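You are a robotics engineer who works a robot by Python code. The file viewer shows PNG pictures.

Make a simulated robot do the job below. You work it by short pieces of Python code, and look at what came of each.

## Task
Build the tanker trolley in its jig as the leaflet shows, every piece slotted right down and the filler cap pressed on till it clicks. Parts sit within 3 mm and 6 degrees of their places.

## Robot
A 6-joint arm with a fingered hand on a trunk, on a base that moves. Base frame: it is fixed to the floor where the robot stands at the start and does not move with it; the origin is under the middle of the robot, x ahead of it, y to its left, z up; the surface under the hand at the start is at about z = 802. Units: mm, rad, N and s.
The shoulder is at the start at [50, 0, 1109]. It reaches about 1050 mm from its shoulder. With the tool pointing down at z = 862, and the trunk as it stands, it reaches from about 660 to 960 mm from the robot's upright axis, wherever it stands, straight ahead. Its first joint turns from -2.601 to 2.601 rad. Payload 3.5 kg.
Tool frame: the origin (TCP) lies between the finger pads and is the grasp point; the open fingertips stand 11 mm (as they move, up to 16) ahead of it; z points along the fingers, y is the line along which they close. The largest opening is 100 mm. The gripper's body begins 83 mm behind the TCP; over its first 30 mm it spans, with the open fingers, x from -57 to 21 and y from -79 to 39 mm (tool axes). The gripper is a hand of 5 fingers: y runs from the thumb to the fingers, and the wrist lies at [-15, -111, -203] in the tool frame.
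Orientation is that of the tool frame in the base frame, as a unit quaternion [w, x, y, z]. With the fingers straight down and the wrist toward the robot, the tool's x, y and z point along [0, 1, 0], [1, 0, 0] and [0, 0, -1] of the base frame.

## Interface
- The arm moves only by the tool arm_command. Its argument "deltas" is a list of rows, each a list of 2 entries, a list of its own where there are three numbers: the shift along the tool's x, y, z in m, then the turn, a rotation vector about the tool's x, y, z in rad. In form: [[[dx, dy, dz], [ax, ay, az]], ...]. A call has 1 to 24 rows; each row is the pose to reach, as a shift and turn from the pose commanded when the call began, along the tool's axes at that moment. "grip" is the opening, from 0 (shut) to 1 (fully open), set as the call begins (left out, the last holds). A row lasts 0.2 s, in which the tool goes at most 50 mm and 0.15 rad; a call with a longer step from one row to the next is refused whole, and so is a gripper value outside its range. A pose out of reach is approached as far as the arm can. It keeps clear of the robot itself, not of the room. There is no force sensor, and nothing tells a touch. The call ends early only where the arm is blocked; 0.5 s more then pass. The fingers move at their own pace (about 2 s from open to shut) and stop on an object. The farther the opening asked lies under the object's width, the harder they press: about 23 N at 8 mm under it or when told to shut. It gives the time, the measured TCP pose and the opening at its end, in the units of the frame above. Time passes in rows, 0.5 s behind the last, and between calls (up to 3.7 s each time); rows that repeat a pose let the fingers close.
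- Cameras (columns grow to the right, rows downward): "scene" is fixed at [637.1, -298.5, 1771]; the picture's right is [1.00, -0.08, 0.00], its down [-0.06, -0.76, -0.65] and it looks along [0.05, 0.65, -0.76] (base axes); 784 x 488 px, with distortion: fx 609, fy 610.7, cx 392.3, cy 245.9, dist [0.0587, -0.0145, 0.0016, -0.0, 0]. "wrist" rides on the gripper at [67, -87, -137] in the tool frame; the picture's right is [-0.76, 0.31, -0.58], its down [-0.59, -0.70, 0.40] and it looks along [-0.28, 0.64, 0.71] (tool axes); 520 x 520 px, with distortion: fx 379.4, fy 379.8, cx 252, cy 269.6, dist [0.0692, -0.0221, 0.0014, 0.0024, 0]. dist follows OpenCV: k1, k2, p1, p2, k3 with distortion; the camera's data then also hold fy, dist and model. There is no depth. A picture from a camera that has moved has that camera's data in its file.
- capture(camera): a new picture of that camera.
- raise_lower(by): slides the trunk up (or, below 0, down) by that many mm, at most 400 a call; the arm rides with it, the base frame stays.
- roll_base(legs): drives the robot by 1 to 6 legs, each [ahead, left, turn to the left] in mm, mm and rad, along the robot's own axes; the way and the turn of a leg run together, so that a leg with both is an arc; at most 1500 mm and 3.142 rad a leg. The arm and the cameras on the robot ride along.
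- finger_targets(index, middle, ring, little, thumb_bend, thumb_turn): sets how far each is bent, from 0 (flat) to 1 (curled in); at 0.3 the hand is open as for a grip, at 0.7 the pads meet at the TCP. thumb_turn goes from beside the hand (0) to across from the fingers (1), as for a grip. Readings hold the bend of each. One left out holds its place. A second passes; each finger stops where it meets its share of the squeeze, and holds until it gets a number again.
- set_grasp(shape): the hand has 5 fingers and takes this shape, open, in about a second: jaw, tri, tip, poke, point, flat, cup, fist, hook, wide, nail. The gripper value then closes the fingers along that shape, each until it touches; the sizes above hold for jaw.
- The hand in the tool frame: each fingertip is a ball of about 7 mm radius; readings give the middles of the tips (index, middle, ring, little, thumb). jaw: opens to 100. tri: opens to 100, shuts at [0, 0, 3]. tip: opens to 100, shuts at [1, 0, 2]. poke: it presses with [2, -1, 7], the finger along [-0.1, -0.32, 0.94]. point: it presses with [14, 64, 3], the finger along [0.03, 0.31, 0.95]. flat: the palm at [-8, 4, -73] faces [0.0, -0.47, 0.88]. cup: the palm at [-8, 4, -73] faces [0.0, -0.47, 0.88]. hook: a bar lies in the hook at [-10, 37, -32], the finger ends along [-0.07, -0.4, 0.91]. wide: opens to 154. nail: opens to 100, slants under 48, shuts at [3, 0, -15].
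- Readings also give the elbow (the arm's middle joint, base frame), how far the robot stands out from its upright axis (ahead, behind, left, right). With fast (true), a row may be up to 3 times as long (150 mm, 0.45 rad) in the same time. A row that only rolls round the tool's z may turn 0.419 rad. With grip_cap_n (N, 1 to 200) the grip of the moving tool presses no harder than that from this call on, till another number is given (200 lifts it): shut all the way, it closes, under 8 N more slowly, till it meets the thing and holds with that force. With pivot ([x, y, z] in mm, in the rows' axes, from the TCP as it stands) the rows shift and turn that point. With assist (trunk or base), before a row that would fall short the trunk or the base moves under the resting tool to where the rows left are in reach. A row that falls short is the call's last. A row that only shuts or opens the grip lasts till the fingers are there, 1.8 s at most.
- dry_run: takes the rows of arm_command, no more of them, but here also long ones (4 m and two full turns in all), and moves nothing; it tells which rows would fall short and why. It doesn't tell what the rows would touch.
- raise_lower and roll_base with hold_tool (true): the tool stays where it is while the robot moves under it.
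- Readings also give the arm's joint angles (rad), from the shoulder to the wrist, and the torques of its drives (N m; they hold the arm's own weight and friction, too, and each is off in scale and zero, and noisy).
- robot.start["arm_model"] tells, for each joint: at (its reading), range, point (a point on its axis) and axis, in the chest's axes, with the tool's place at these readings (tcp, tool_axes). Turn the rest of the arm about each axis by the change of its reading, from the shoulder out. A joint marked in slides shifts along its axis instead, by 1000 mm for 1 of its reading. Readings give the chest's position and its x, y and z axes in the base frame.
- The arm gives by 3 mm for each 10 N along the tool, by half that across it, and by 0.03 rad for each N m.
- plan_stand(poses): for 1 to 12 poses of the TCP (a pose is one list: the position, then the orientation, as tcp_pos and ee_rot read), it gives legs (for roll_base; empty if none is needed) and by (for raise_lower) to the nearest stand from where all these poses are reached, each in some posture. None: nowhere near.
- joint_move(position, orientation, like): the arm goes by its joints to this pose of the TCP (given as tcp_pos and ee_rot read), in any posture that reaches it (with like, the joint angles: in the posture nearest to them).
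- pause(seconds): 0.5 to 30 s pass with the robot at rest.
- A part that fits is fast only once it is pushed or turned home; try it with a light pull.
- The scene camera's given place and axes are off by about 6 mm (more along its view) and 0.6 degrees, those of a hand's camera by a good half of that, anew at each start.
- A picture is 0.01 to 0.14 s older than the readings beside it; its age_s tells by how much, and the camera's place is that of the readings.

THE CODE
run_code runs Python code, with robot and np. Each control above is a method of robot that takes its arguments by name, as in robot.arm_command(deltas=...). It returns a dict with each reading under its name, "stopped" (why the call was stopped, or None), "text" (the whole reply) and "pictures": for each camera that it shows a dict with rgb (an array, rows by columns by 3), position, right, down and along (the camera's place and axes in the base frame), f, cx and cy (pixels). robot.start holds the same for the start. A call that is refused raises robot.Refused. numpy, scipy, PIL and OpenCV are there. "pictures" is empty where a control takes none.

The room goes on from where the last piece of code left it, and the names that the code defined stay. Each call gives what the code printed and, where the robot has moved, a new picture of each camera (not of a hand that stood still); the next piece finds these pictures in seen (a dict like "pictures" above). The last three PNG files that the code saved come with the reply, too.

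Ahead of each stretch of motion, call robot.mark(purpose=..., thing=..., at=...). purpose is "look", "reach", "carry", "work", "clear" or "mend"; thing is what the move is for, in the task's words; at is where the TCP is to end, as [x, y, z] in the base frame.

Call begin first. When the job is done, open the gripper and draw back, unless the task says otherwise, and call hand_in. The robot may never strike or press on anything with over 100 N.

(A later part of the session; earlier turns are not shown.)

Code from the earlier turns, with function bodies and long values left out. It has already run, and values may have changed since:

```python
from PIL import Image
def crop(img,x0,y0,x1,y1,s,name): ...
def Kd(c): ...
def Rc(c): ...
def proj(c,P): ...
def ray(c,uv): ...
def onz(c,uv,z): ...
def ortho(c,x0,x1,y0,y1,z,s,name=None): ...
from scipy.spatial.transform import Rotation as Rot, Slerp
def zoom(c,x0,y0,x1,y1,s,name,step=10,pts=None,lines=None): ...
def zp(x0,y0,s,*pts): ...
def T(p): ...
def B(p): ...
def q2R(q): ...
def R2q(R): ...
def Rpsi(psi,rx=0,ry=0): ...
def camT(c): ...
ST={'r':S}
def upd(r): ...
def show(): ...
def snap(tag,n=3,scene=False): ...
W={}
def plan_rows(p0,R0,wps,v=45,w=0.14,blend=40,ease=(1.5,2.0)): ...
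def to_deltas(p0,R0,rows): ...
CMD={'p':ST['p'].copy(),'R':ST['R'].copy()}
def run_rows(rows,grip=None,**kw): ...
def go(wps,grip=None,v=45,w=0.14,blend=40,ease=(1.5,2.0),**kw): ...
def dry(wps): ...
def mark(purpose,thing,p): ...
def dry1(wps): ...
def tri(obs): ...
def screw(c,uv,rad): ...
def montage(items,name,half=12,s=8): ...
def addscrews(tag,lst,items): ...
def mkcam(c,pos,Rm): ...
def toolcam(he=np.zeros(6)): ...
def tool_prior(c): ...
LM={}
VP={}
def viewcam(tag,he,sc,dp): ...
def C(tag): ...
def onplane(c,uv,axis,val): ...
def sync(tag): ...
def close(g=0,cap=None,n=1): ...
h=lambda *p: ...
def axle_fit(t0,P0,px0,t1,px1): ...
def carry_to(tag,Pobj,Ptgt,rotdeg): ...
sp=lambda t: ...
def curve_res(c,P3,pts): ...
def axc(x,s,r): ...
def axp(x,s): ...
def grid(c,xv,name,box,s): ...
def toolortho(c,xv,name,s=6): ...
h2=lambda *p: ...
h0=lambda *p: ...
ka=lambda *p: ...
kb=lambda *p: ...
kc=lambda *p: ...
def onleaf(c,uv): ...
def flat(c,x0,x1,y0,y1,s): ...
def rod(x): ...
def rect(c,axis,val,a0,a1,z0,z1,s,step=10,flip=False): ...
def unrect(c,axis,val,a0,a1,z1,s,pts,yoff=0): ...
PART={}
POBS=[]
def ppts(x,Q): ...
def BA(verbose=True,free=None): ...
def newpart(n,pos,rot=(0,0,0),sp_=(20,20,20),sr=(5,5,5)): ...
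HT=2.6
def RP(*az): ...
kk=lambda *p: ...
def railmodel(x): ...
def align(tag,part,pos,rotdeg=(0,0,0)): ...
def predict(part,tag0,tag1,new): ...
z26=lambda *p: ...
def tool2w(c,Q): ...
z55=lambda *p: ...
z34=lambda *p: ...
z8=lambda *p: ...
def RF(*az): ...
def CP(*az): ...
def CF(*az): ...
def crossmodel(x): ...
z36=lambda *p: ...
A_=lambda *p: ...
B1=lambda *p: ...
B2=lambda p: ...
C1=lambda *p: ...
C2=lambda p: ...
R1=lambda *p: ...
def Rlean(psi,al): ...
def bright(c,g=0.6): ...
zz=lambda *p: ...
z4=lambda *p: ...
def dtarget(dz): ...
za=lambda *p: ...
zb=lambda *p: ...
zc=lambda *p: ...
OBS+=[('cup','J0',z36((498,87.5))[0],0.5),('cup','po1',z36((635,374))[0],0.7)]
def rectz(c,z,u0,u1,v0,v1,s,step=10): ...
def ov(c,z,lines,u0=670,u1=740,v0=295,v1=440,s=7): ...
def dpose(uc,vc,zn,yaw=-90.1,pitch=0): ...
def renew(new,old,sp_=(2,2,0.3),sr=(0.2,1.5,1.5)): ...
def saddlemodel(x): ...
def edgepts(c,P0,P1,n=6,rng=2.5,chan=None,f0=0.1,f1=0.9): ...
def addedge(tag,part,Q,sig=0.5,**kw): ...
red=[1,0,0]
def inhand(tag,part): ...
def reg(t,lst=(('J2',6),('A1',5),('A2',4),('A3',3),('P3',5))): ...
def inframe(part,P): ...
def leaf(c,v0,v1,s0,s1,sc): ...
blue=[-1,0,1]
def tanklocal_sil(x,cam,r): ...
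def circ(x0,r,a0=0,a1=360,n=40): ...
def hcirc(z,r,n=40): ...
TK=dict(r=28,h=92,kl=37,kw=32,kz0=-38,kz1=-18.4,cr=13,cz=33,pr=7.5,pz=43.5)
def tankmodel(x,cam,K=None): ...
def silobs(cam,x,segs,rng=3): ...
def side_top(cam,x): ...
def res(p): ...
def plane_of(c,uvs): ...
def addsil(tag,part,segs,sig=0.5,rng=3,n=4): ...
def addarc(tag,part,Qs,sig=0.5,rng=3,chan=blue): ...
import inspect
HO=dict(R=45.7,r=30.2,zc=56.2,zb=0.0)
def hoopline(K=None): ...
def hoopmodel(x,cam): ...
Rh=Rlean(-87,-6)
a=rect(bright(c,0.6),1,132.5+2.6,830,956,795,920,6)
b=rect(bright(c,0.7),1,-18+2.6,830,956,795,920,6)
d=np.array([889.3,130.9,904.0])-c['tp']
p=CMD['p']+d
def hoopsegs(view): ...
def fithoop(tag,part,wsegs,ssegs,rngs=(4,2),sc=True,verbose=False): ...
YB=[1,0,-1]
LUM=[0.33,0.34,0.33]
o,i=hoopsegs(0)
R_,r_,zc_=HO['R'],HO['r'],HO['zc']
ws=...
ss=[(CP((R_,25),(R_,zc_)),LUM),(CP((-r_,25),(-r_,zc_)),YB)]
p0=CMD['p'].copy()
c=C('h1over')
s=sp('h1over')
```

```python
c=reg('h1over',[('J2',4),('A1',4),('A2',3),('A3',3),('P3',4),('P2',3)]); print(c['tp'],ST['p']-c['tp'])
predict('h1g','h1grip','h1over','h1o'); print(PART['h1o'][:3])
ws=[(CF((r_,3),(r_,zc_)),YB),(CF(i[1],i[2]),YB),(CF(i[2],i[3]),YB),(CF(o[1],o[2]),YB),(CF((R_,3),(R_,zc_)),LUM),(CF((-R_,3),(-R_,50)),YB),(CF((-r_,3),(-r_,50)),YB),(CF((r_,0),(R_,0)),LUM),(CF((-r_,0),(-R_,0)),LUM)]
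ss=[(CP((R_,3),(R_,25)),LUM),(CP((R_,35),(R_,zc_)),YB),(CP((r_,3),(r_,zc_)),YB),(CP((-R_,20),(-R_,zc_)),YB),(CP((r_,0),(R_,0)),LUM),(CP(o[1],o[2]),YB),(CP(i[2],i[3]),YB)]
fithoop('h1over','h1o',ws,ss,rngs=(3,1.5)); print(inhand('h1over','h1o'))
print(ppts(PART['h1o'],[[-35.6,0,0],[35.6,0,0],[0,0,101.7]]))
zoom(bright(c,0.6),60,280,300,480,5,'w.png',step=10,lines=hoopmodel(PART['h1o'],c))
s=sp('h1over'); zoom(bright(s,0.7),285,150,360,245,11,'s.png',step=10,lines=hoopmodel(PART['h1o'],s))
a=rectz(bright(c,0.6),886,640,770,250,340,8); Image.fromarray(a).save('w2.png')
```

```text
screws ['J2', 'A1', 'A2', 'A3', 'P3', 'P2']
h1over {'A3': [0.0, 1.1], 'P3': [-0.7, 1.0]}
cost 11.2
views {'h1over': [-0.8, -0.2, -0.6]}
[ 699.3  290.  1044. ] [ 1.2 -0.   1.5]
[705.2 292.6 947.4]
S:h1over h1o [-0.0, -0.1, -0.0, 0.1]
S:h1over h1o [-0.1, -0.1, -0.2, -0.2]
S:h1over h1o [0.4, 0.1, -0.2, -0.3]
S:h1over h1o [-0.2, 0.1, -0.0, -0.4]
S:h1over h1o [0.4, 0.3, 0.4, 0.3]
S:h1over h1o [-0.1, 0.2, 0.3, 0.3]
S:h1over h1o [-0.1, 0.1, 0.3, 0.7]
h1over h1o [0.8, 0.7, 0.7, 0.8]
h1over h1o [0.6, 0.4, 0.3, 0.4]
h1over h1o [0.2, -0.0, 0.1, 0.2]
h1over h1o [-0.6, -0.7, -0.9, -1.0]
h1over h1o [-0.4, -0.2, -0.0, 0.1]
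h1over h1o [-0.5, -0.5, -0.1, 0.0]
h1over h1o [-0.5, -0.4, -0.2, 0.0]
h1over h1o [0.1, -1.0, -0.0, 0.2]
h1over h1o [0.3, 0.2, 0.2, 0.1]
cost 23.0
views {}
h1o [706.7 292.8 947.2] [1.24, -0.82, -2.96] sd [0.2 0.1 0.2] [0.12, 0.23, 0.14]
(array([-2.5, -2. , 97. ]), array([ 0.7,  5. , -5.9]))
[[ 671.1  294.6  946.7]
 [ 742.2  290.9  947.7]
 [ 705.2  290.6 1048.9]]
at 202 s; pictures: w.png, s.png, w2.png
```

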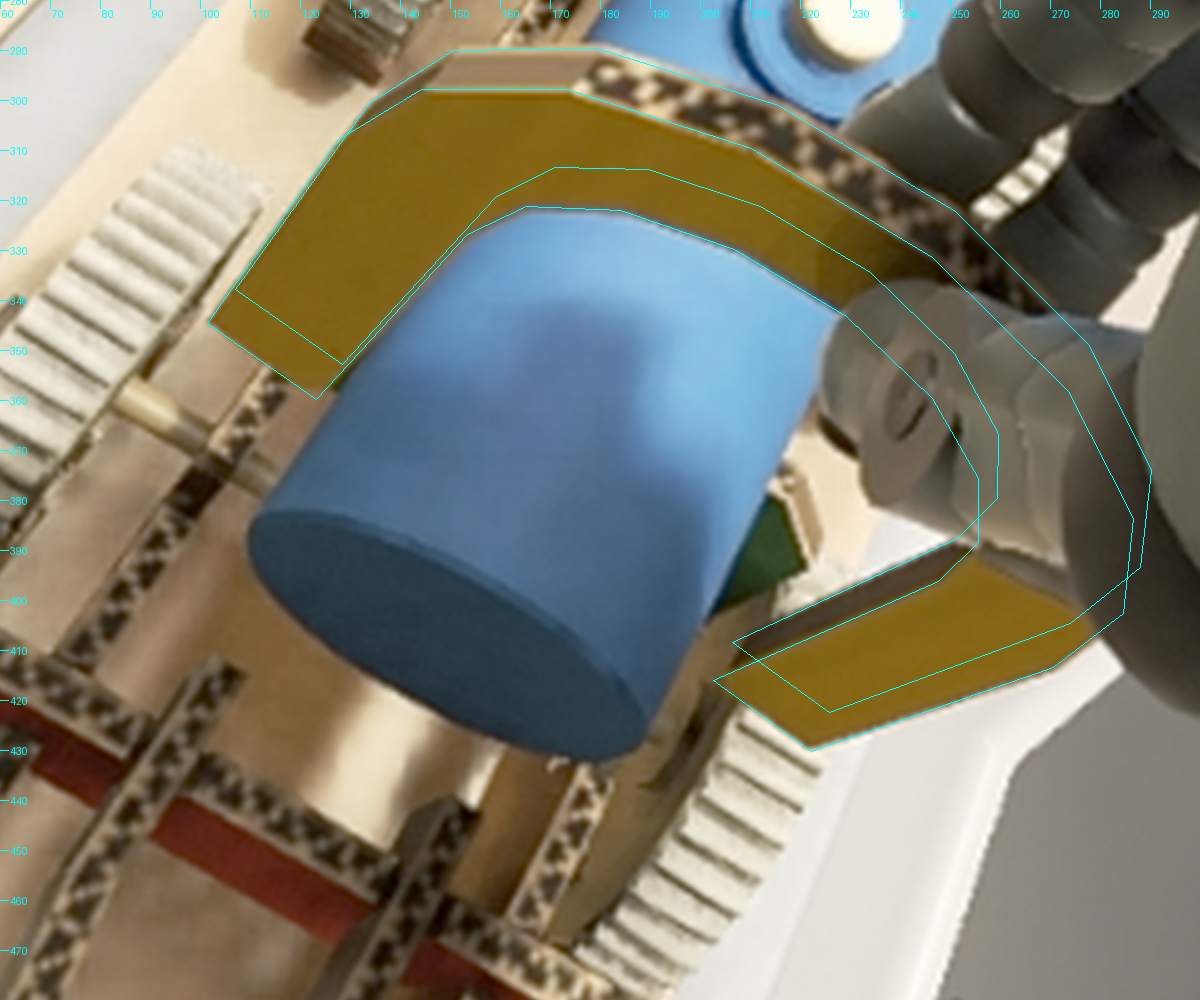

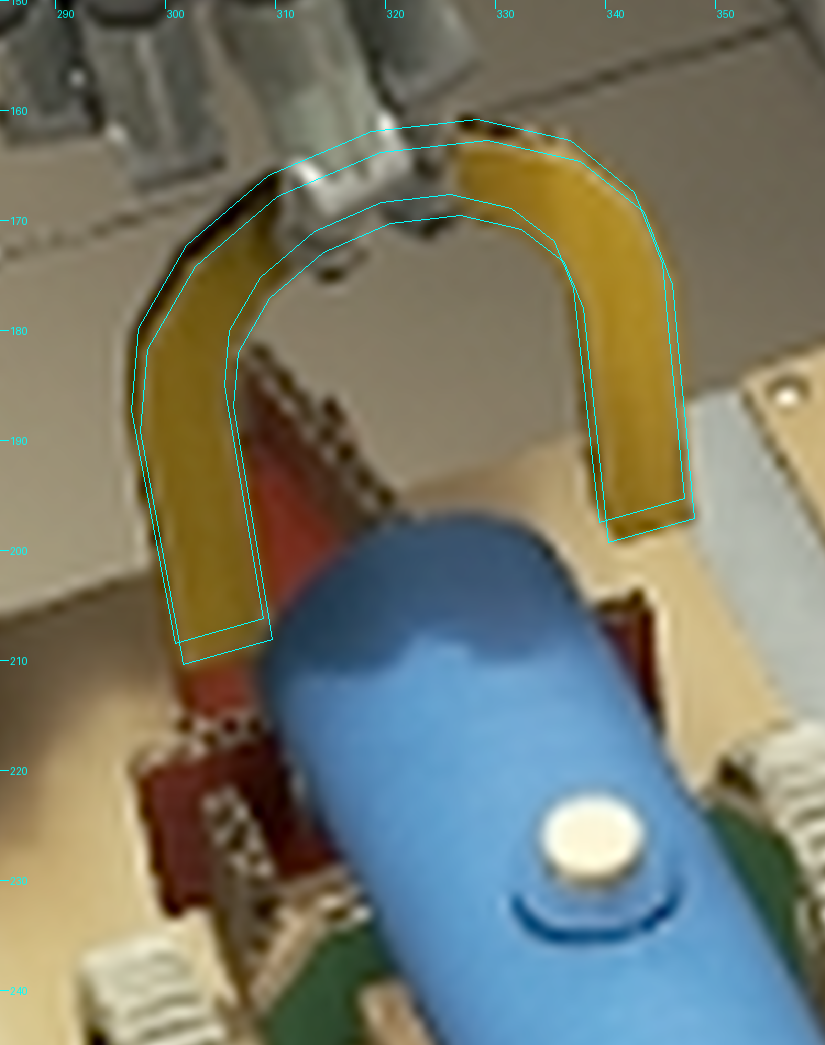

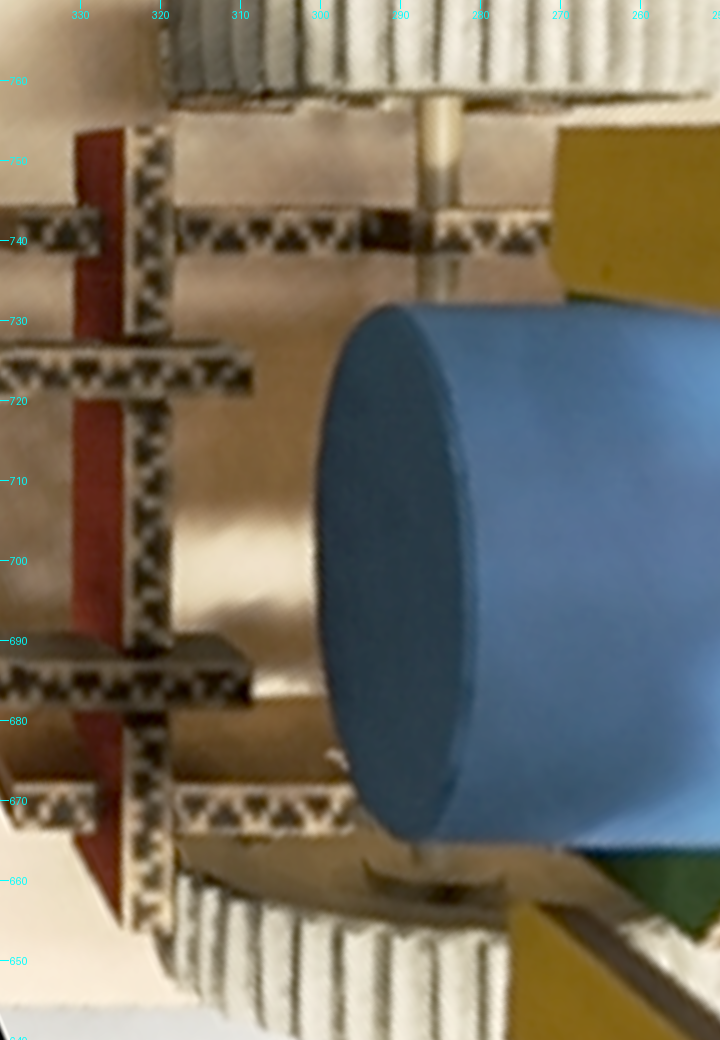

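```python
newpart('tkF',[704.2,212.4,922.8],(0,0,89.8),sp_=(2,2,1),sr=(0.5,0.5,1))
addsil('h1over','tkF',[(0,(-80,-45)),(1,(-80,-60)),(0,(65,85)),(1,(65,85))]); addsil('S:h1over','tkF',[(0,(-85,-60)),(1,(-85,-60))],rng=2)
addarc('S:h1over','tkF',circ(-TK['h'],TK['r']),rng=1.5)
BA(free=['tkF'])
print(ppts(PART['tkF'],[[78,0,0],[-78,0,0]]))
```

```text
h1over 0 -80 -45 [-0.2 -0.3 -0.1 -0.2]
h1over 1 -80 -60 [ 0.  -0.2 -0.3 -0.2]
h1over 0 65 85 [2.2 1.2 1.1 1.1]
h1over 1 65 85 [-0.5 -0.9 -0.3 -0.1]
S:h1over 0 -85 -60 [0.4 0.3 0.1 0.2]
S:h1over 1 -85 -60 [0.  0.5 0.5 0.5]
S:h1over arc [np.float64(-1.5), np.float64(0.2), np.float64(0.1), np.float64(0.2), np.float64(0.2), np.float64(0.2), np.float64(0.1), np.float64(-1.5), np.float64(-0.8), np.float64(0.1), np.float64(0.5), np.float64(0.4), np.float64(0.3), np.float64(0.3), np.float64(0.5), np.float64(0.0), np.float64(0.2), np.float64(0.3), np.float64(0.0)]
S:h1over tkF [0.2, 0.1, -0.1, -0.1]
S:h1over tkF [-0.1, 0.3, 0.3, 0.3]
S:h1over tkF [-1.4, 0.3, 0.2, 0.3, 0.3, 0.3, 0.2, -1.4, -0.7, 0.2, 0.5, 0.2, 0.1, -0.0, 0.1, -0.4, -0.2, 0.0, -0.1]
h1over tkF [-0.2, -0.3, -0.2, -0.3]
h1over tkF [0.3, 0.1, 0.0, 0.1]
h1over tkF [1.3, 0.3, 0.1, 0.1]
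h1over tkF [-0.4, -0.8, -0.2, -0.0]
cost 17.0
views {}
tkF [704.6 212.1 924.9] [0.53, -0.52, 89.53] sd [0.1 0.5 0.6] [0.5, 0.49, 0.09]
[[705.2 290.1 925.8]
 [704.  134.1 924. ]]
at 202 s; pictures: none, as the robot has not moved
```

```python
c=C('h1over')
p,R=align('h1over','h1o',[705.0,290.5,891.5],(0,0,-0.3))
# convert to a commanded pose; the arm hangs about 2 mm low after a descent
dp=CMD['p']-c['tp']; dR=CMD['R']@c['tR'].T; print(dp,np.degrees(Rot.from_matrix(dR).as_rotvec()))
pc=p+[dp[0],dp[1],1.5]; Rc_=R@c['tR'].T@CMD['R']
r=go([([pc[0],pc[1],CMD['p'][2]-7],Rc_,5),(pc,Rc_,9)],blend=20,ease=(1,2))
show()
snap('h1low',3,True); W['h1low']['sig']=(1.2,0.002)
c=reg('h1low',[('J2',4),('A1',4),('A2',3),('A3',3),('P3',4),('P2',3)]); print(c['tp'],ST['p']-c['tp'])
predict('h1o','h1over','h1low','h1l'); print(PART['h1l'][:3],np.degrees(PART['h1l'][3:]))
zoom(bright(c,0.6),60,280,300,480,5,'w.png',step=10,lines=hoopmodel(PART['h1l'],c))
s=sp('h1low'); zoom(bright(s,0.7),285,170,360,255,11,'s.png',step=10,lines=hoopmodel(PART['h1l'],s))
```

```text
[ 1.2 -0.3  0. ] [-0.2 -0.1  0.1]
err p [-0.2  0.4  1.1] rot(deg, table axes) [-0.1, -0.04, 0.16]
tcp [700.1 289.6 991. ] psi -84.18 zaxis [0.091, -0.0131, -0.9958] grip 3.6 tri stopped None t 204.2
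  q [-0.546, 1.607, 0.0, 0.155, -0.649, -1.803, 1.953] tq [1.06, 11.15, 1.09, 0.1, -0.83, -0.29, -0.26] base [35.4, 89.0, 0.341] chest [36.0, 87.2, 1165.9]
  tips [[9.2, 8.8, 1.9], [-8.9, 6.4, 4.7], [-22.9, -19.5, -54.6], [-32.1, -16.9, -63.5], [0.7, -9.3, 2.9]] bend [0.7, 0.7, 1.0, 1.0, 0.7, 1.0]
screws ['J2', 'A1', 'A2', 'A3', 'P3', 'P2']
h1low {'J2': [-0.6, -1.2], 'A1': [1.5, -0.5], 'A2': [-0.2, 1.3], 'A3': [-0.2, 1.1], 'P3': [-0.0, 0.9]}
cost 18.4
views {'h1low': [0.7, -0.3, -0.5]}
[700.4 289.4 990. ] [-0.3  0.2  1. ]
[706.6 290.3 893.1] [-0.  -0.2 -0.2]
at 204 s; pictures: scene, wrist, w.png, s.png
```

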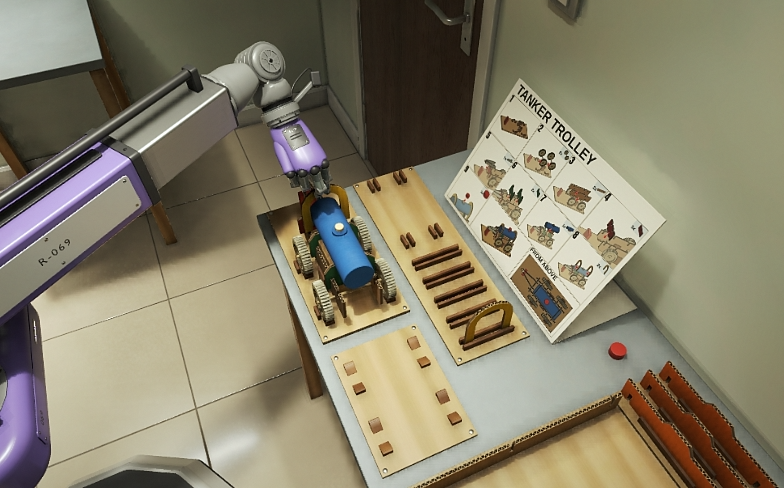

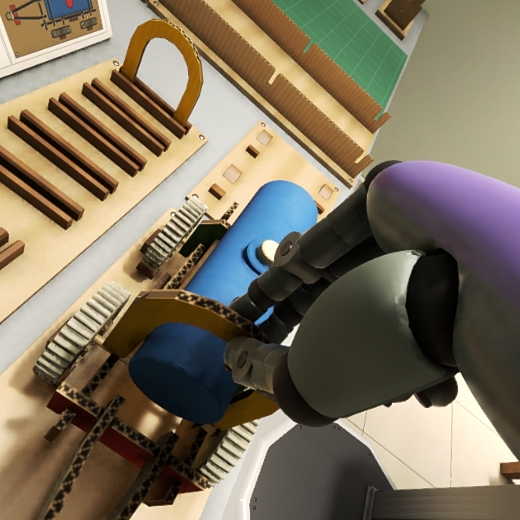

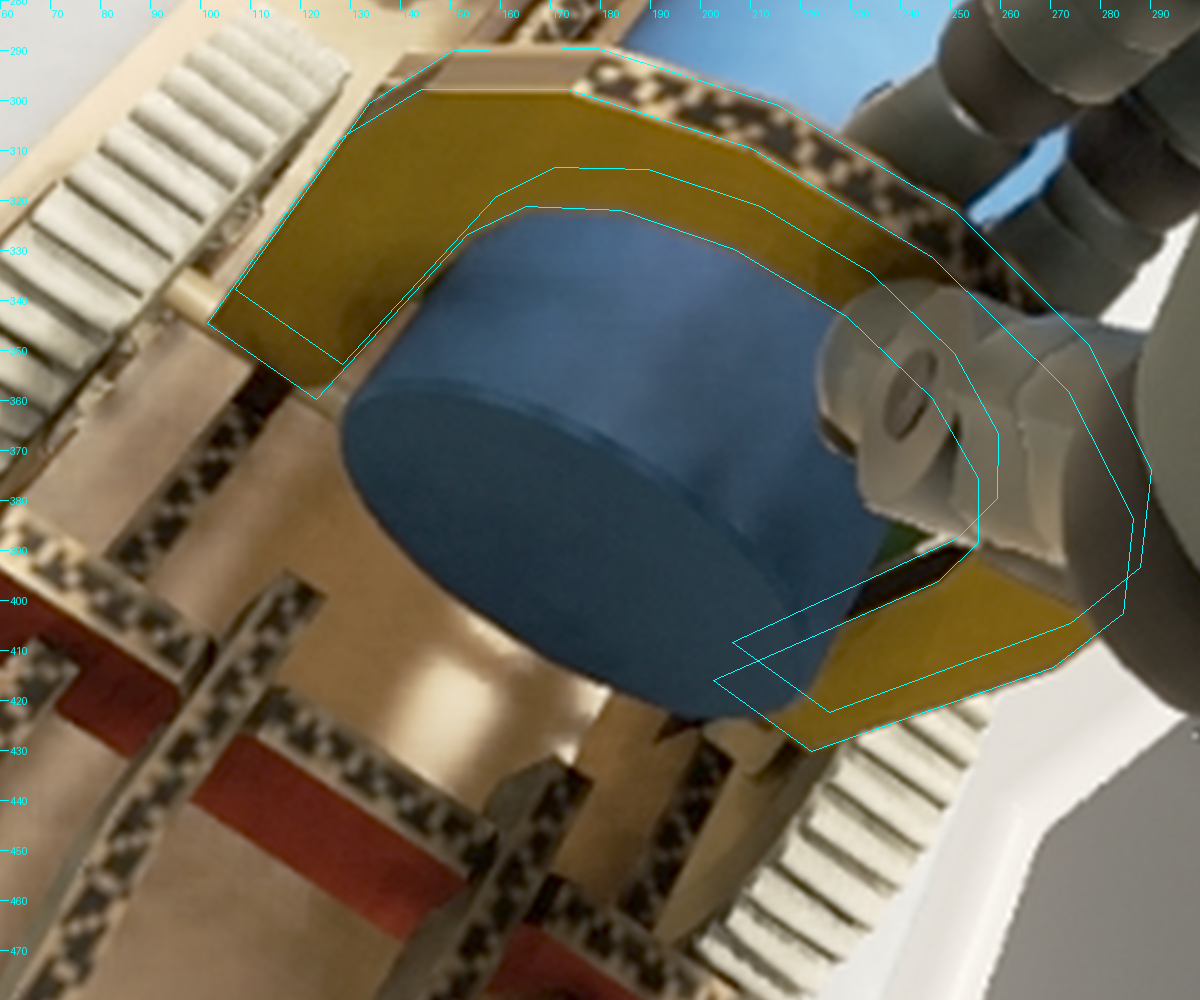

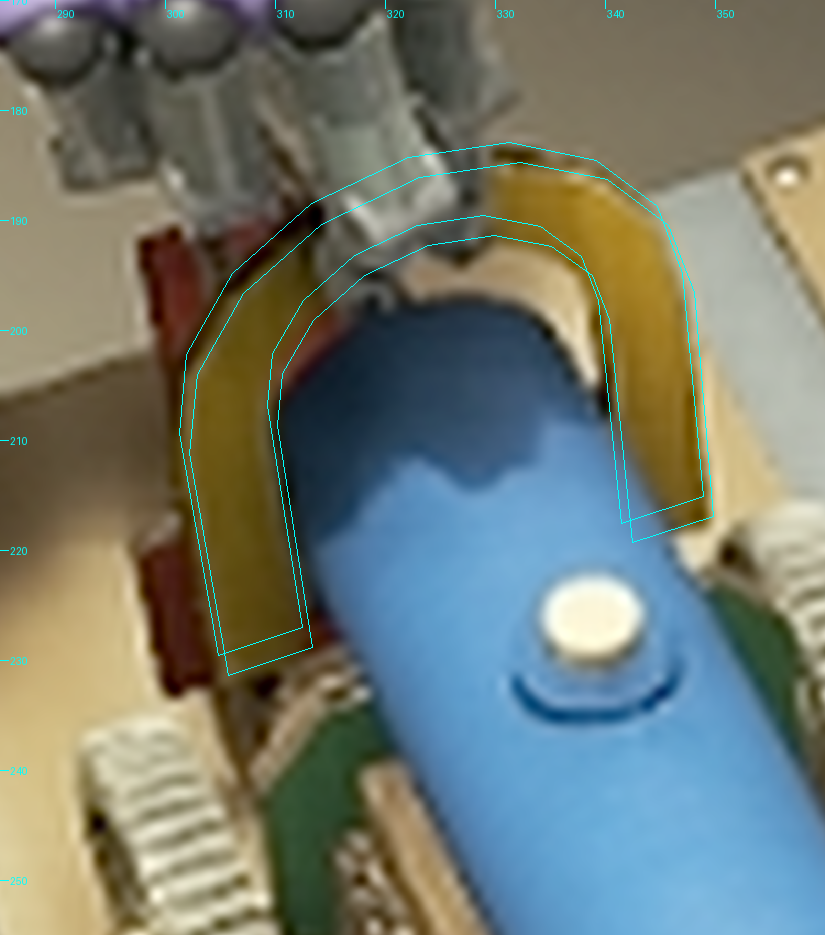

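```python
OBS[:]=[o_ for o_ in OBS if not(o_[0]=='h1low' and o_[1] in('J2','A1'))]
BA(free=['h1low']); c=C('h1low'); print(c['tp'],ST['p']-c['tp'])
predict('h1o','h1over','h1low','h1l'); print(PART['h1l'][:3],np.degrees(PART['h1l'][3:]))
L=[proj(c,[[u-2.6,v,886],[u+2.6,v,886]]) for u in (669,741) for v in (285.5,295.5,318)]
zoom(bright(c,0.5),70,330,240,470,7,'w.png',step=10,lines=L)
a=rectz(bright(c,0.5),886,650,760,270,340,10); Image.fromarray(a).save('w2.png')
print(ppts(PART['h1l'],[[-35.6,0,0],[35.6,0,0],[0,0,101.7]]))
```

```text
h1low {'A2': [-0.2, 0.8], 'P2': [0.2, -1.3]}
cost 9.0
views {'h1low': [-0.4, 1.0, -1.1]}
[699.3 290.7 989.3] [ 0.7 -1.1  1.7]
[705.6 291.5 892.5] [-0.1 -0.2 -0.1]
[[670.  291.6 892.3]
 [741.2 291.4 892.6]
 [705.2 291.7 994.2]]
at 204 s; pictures: w.png, w2.png
```

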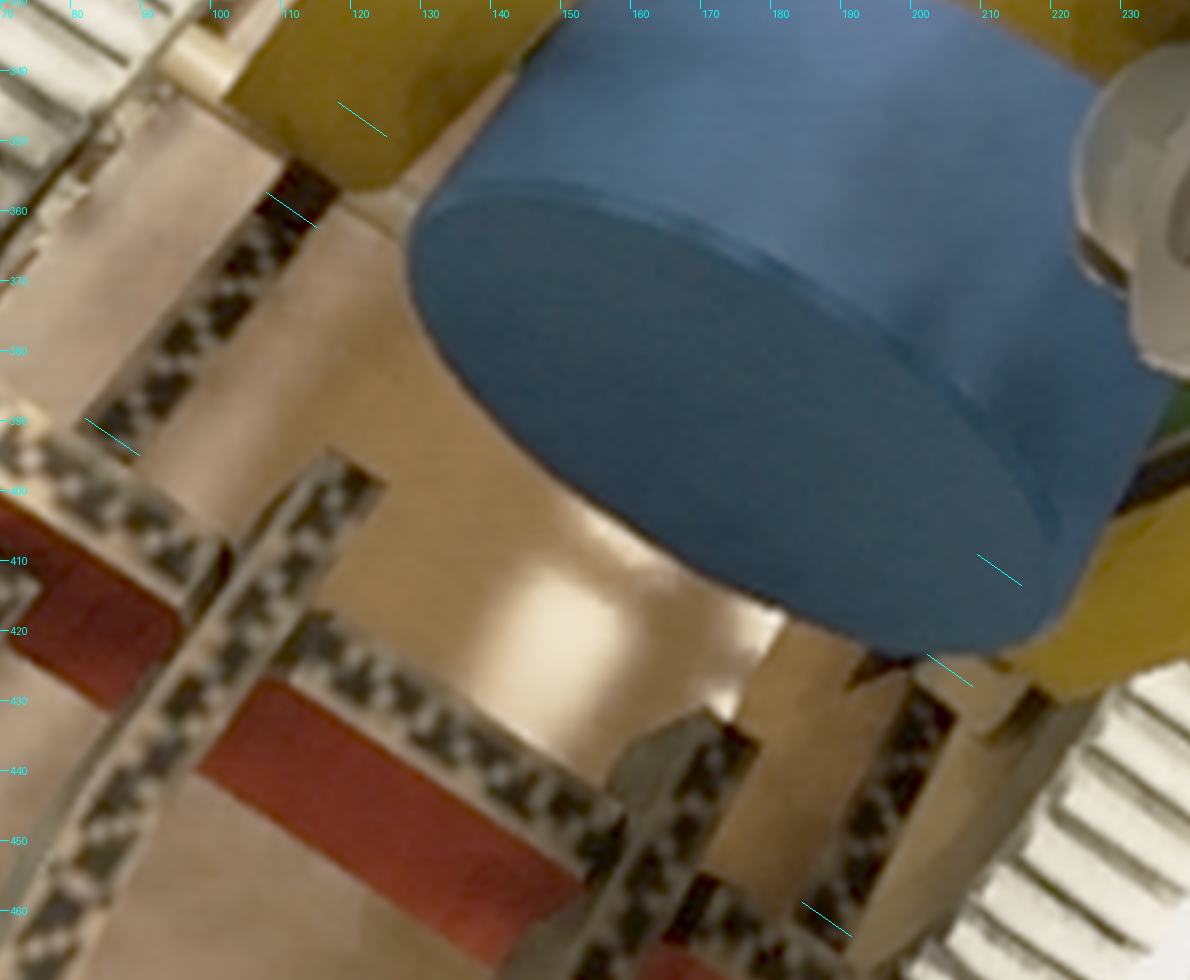

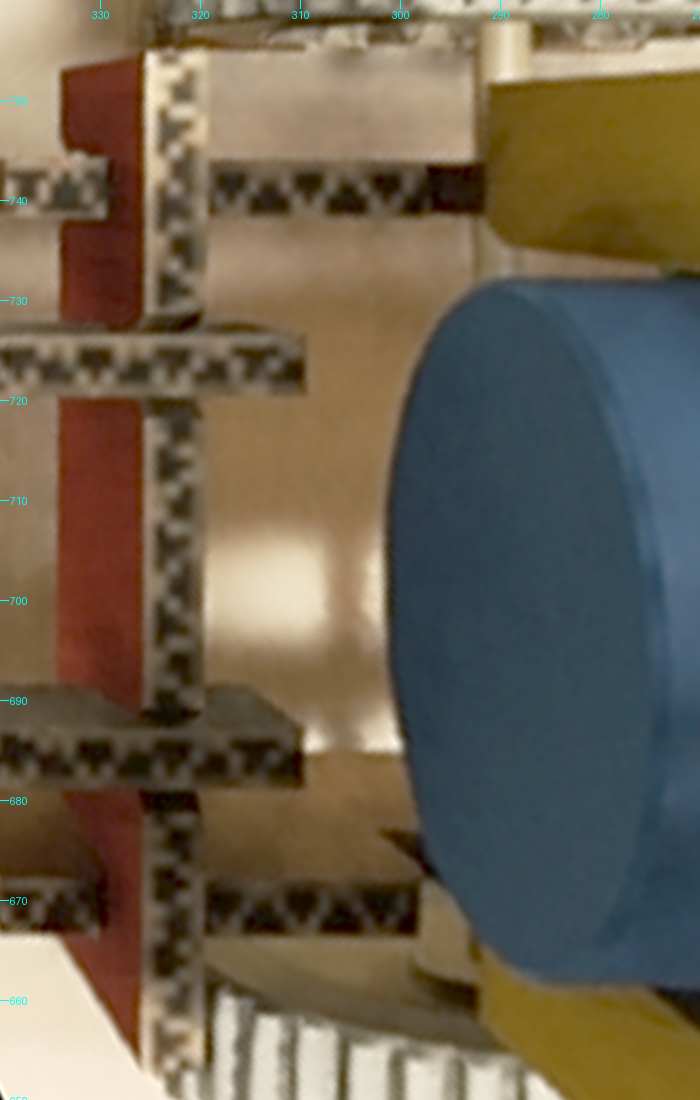

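```python
print(ST['p']-CMD['p'])
p=CMD['p']+[-0.3,0.8,-2]
r=go([(p,CMD['R'],2),(p-[0,0,10],CMD['R'],3.5)],blend=5,ease=(1,1))
show()
snap('h1in',3,True); W['h1in']['sig']=(1.2,0.002)
VP['h1in']=VP['h1low'].copy()
c=reg('h1in',[('A2',3),('A3',3),('P3',4),('P2',3)]); print(c['tp'],ST['p']-c['tp'])
predict('h1l','h1low','h1in','h1i'); print(PART['h1i'][:3],np.degrees(PART['h1i'][3:]))
zoom(bright(c,0.6),60,280,300,480,5,'w.png',step=10,lines=hoopmodel(PART['h1i'],c))
s=sp('h1in'); zoom(bright(s,0.7),285,170,360,255,11,'s.png',step=10,lines=hoopmodel(PART['h1i'],s))
```

```text
[-0.2  0.4  1.1]
err p [-0.4  0.9 -0.6] rot(deg, table axes) [-0.1, -0.04, 0.16]
tcp [699.6 290.9 977.3] psi -84.18 zaxis [0.091, -0.0131, -0.9958] grip 3.6 tri stopped None t 205.5
  q [-0.55, 1.588, 0.0, 0.155, -0.646, -1.789, 1.967] tq [1.41, 11.17, 1.12, 0.16, -0.84, -0.28, -0.23] base [35.4, 89.0, 0.341] chest [35.9, 87.2, 1165.9]
  tips [[9.2, 8.8, 1.9], [-8.9, 6.4, 4.7], [-22.9, -19.5, -54.6], [-32.1, -16.9, -63.5], [0.7, -9.3, 2.9]] bend [0.7, 0.7, 1.0, 1.0, 0.7, 1.0]
screws ['A2', 'A3', 'P3', 'P2']
h1in {'A2': [-1.5, 1.4], 'P2': [1.2, -1.9]}
cost 20.5
views {'h1in': [-0.5, 0.2, -2.6]}
[698.8 291.1 975. ] [ 0.8 -0.2  2.3]
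[705.1 292.1 878.2] [-0.  -0.2 -0.1]
at 206 s; pictures: scene, wrist, w.png, s.png
```

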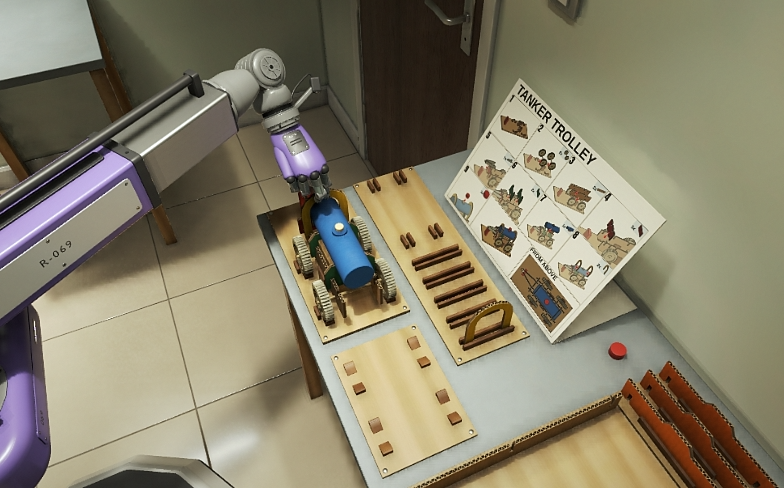

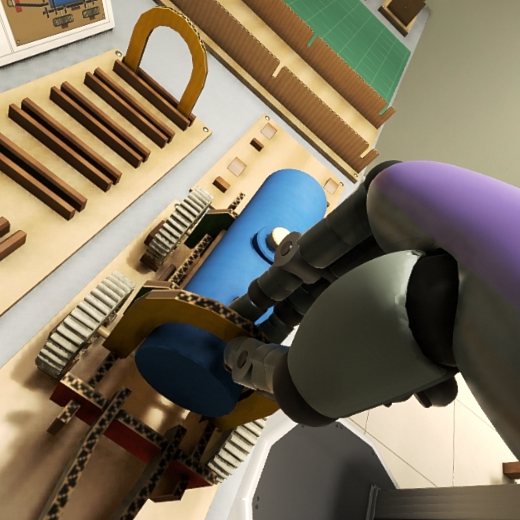

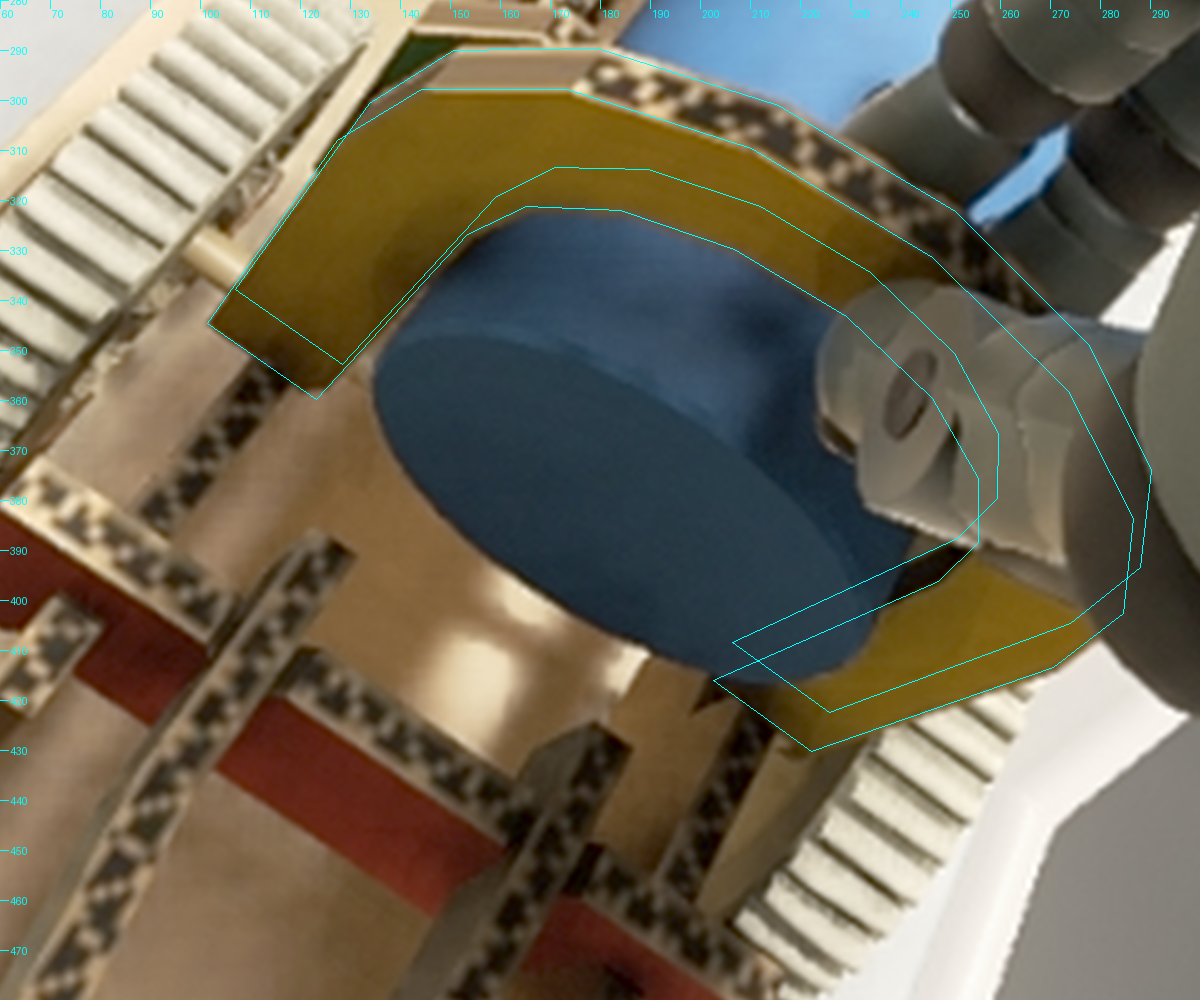

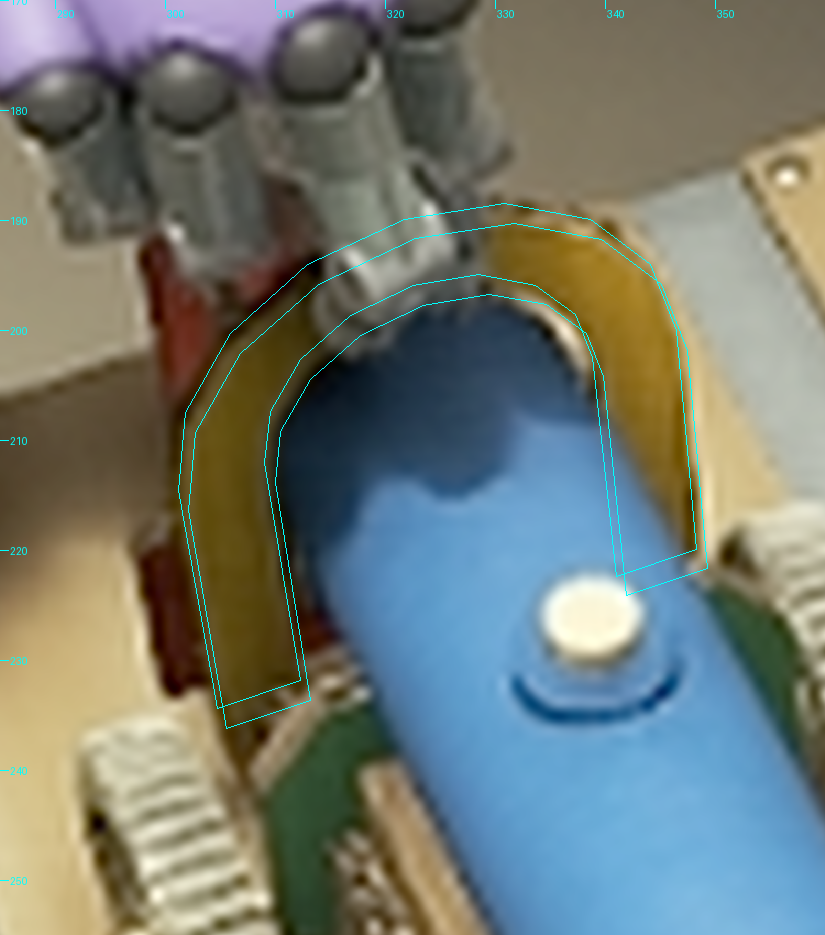

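```python
p=CMD['p']+[0,-0.2,-11.5]
r=go([(p,CMD['R'],3.5)],blend=5,ease=(1,1))
show()
snap('h1set',3,True); W['h1set']['sig']=(1.2,0.002)
VP['h1set']=VP['h1low'].copy()
c=reg('h1set',[('A2',3),('P3',4),('P2',4)]); print(c['tp'],ST['p']-c['tp'])
predict('h1l','h1low','h1set','h1s'); print(PART['h1s'][:3],np.degrees(PART['h1s'][3:]))
zoom(bright(c,0.6),60,280,300,480,5,'w.png',step=10,lines=hoopmodel(PART['h1s'],c))
s=sp('h1set'); zoom(bright(s,0.7),280,170,400,320,7,'s.png',step=10,lines=hoopmodel(PART['h1s'],s)+tankmodel(PART['tkF'],s)[:4])
```

```text
err p [0.6 0.9 0.9] rot(deg, table axes) [-0.1, -0.04, 0.16]
tcp [700.6 290.7 967.3] psi -84.18 zaxis [0.091, -0.0131, -0.9958] grip 0.8 tri stopped None t 207.7
  q [-0.548, 1.571, 0.0, 0.155, -0.644, -1.773, 1.977] tq [1.37, 10.32, 1.19, 0.22, -0.7, -0.12, -0.19] base [35.4, 89.0, 0.341] chest [35.8, 87.1, 1165.9]
  tips [[8.1, 7.8, 2.4], [-9.8, 5.4, 2.9], [-22.9, -19.5, -54.6], [-32.1, -16.9, -63.5], [-0.8, -9.0, 2.5]] bend [0.69, 0.71, 1.0, 1.0, 0.7, 1.0]
screws ['A2', 'P3', 'P2']
h1set {'A2': [-0.3, 0.9], 'P2': [0.4, -1.2]}
cost 9.0
views {'h1set': [-0.4, 1.2, -2.0]}
[699.5 291.5 964.7] [ 1.1 -0.8  2.6]
[705.7 292.2 867.8] [-0.1 -0.2 -0.1]
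at 208 s; pictures: scene, wrist, w.png, s.png
```

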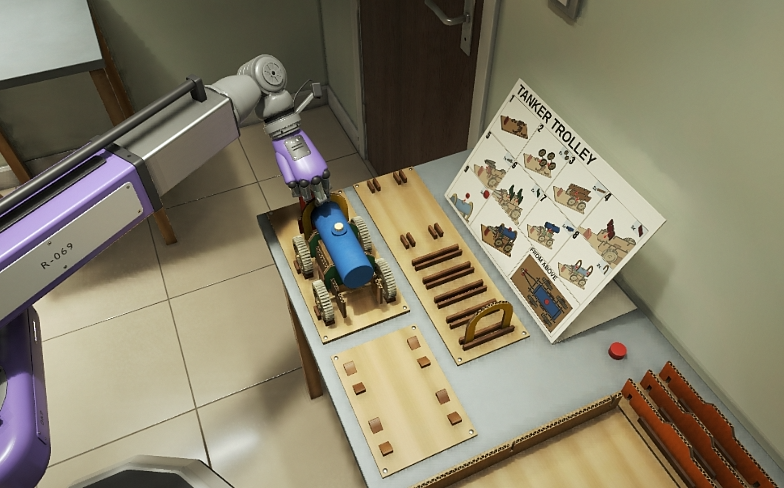

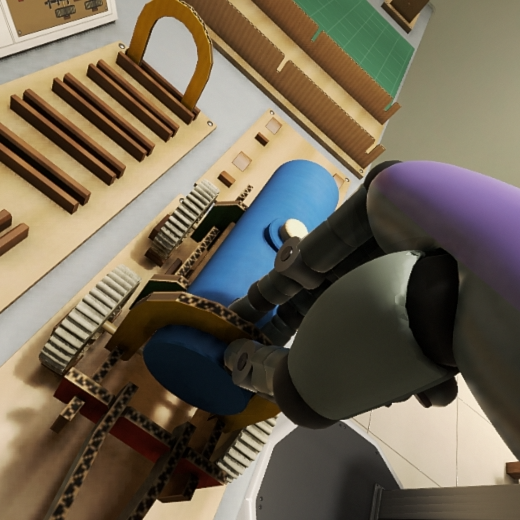

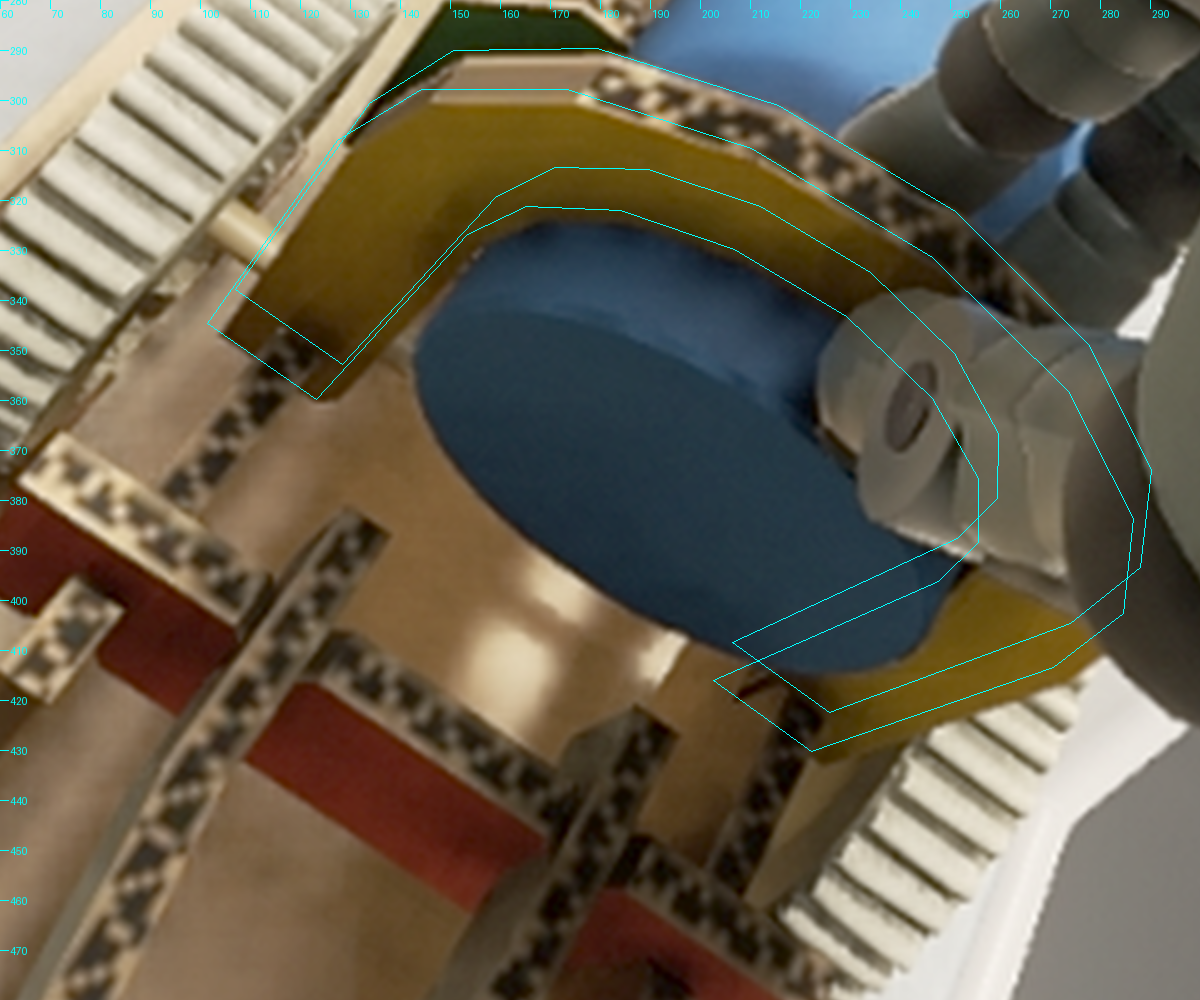

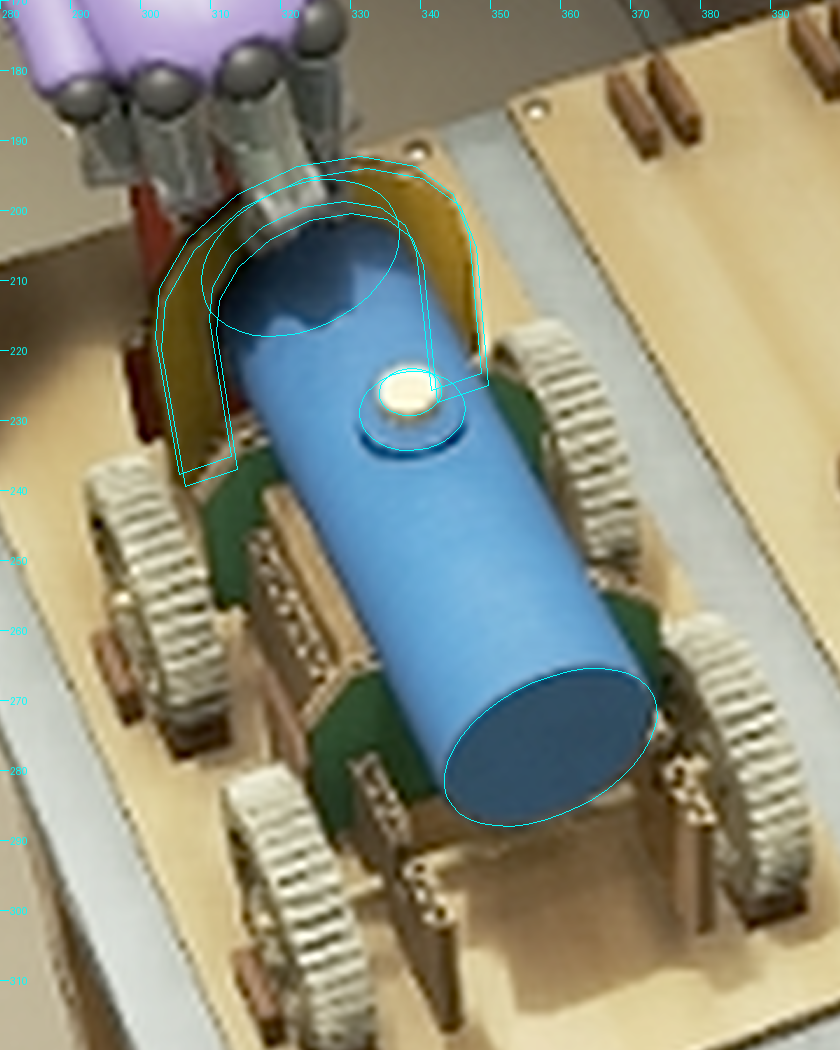

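```python
p0=CMD['p'].copy(); R0=CMD['R'].copy()
mark('clear','yellow hoop 1',[p0[0],p0[1],995])
Rh2=Rlean(-85.5,-6)
rows=[(p0+[0,0,0.7],R0),(p0+[0,0,1.2],R0),(p0+[0,0,1.5],R0)]+plan_rows(p0+[0,0,1.5],R0,[(p0+[0,0,30],R0,10)],ease=(1.5,0.5))
r=run_rows(rows,grip=0.14)
mark('reach','yellow hoop 2',[889,-19,904])
r=go([(p0+[25,-35,45],R0,35),([865,20,990],Rh2),([889.5,-19.3,955],Rh2,30),([889.8,-19.3,930],Rh2,20)],grip=0.14)
show()
snap('h2pre',3,True); W['h2pre']['sig']=(1.2,0.002)
c=C('h2pre')
print({n:np.round(proj(c,[LM[n]])[0]).tolist() for n in LM if n[0] in 'JAP' and (np.abs(proj(c,[LM[n]])[0]-260)<260).all()})
newpart('h2r',[893.3,-18,806.8],sp_=(2,2,0.3),sr=(3,0.3,2))
zoom(bright(c,0.7),0,0,520,520,2,'w.png',step=20,lines=hoopmodel(PART['h2r'],c),pts=[proj(c,[LM[n]])[0] for n in LM if n[0] in 'JAP'])
newpart('h1f',[705,290.8,869.3],(0,0,-0.3),sp_=(3,1,3),sr=(3,3,1))
s=sp('h2pre'); zoom(bright(s,0.7),285,175,360,255,12,'s.png',step=10,lines=hoopmodel(PART['h1f'],s))
```

```text
err p [ 0.2 -0.3 -3.2] rot(deg, table axes) [-0.1, -0.04, 0.16]
err p [ 1.2  1.2 -3. ] rot(deg, table axes) [0.02, 0.25, 0.21]
tcp [891.  -18.1 927. ] psi -85.29 zaxis [0.0999, 0.0089, -0.995] grip 14.6 tri stopped None t 213.9
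  q [-0.026, 1.52, 0.0, 0.253, -0.648, -1.415, 1.618] tq [0.86, 13.76, 1.06, -1.38, -0.85, -0.04, -0.23] base [35.4, 89.0, 0.341] chest [36.8, 85.7, 1164.1]
  tips [[8.3, 14.1, 3.6], [-9.0, 14.7, 2.4], [-24.2, -17.8, -41.1], [-32.4, -16.6, -48.9], [-0.5, -15.1, 2.6]] bend [0.65, 0.65, 0.94, 0.96, 0.65, 1.0]
{'A2': [338.0, 326.0], 'A3': [455.0, 416.0], 'P2': [96.0, 311.0], 'P3': [252.0, 418.0]}
at 214 s; pictures: scene, wrist, w.png, s.png
```

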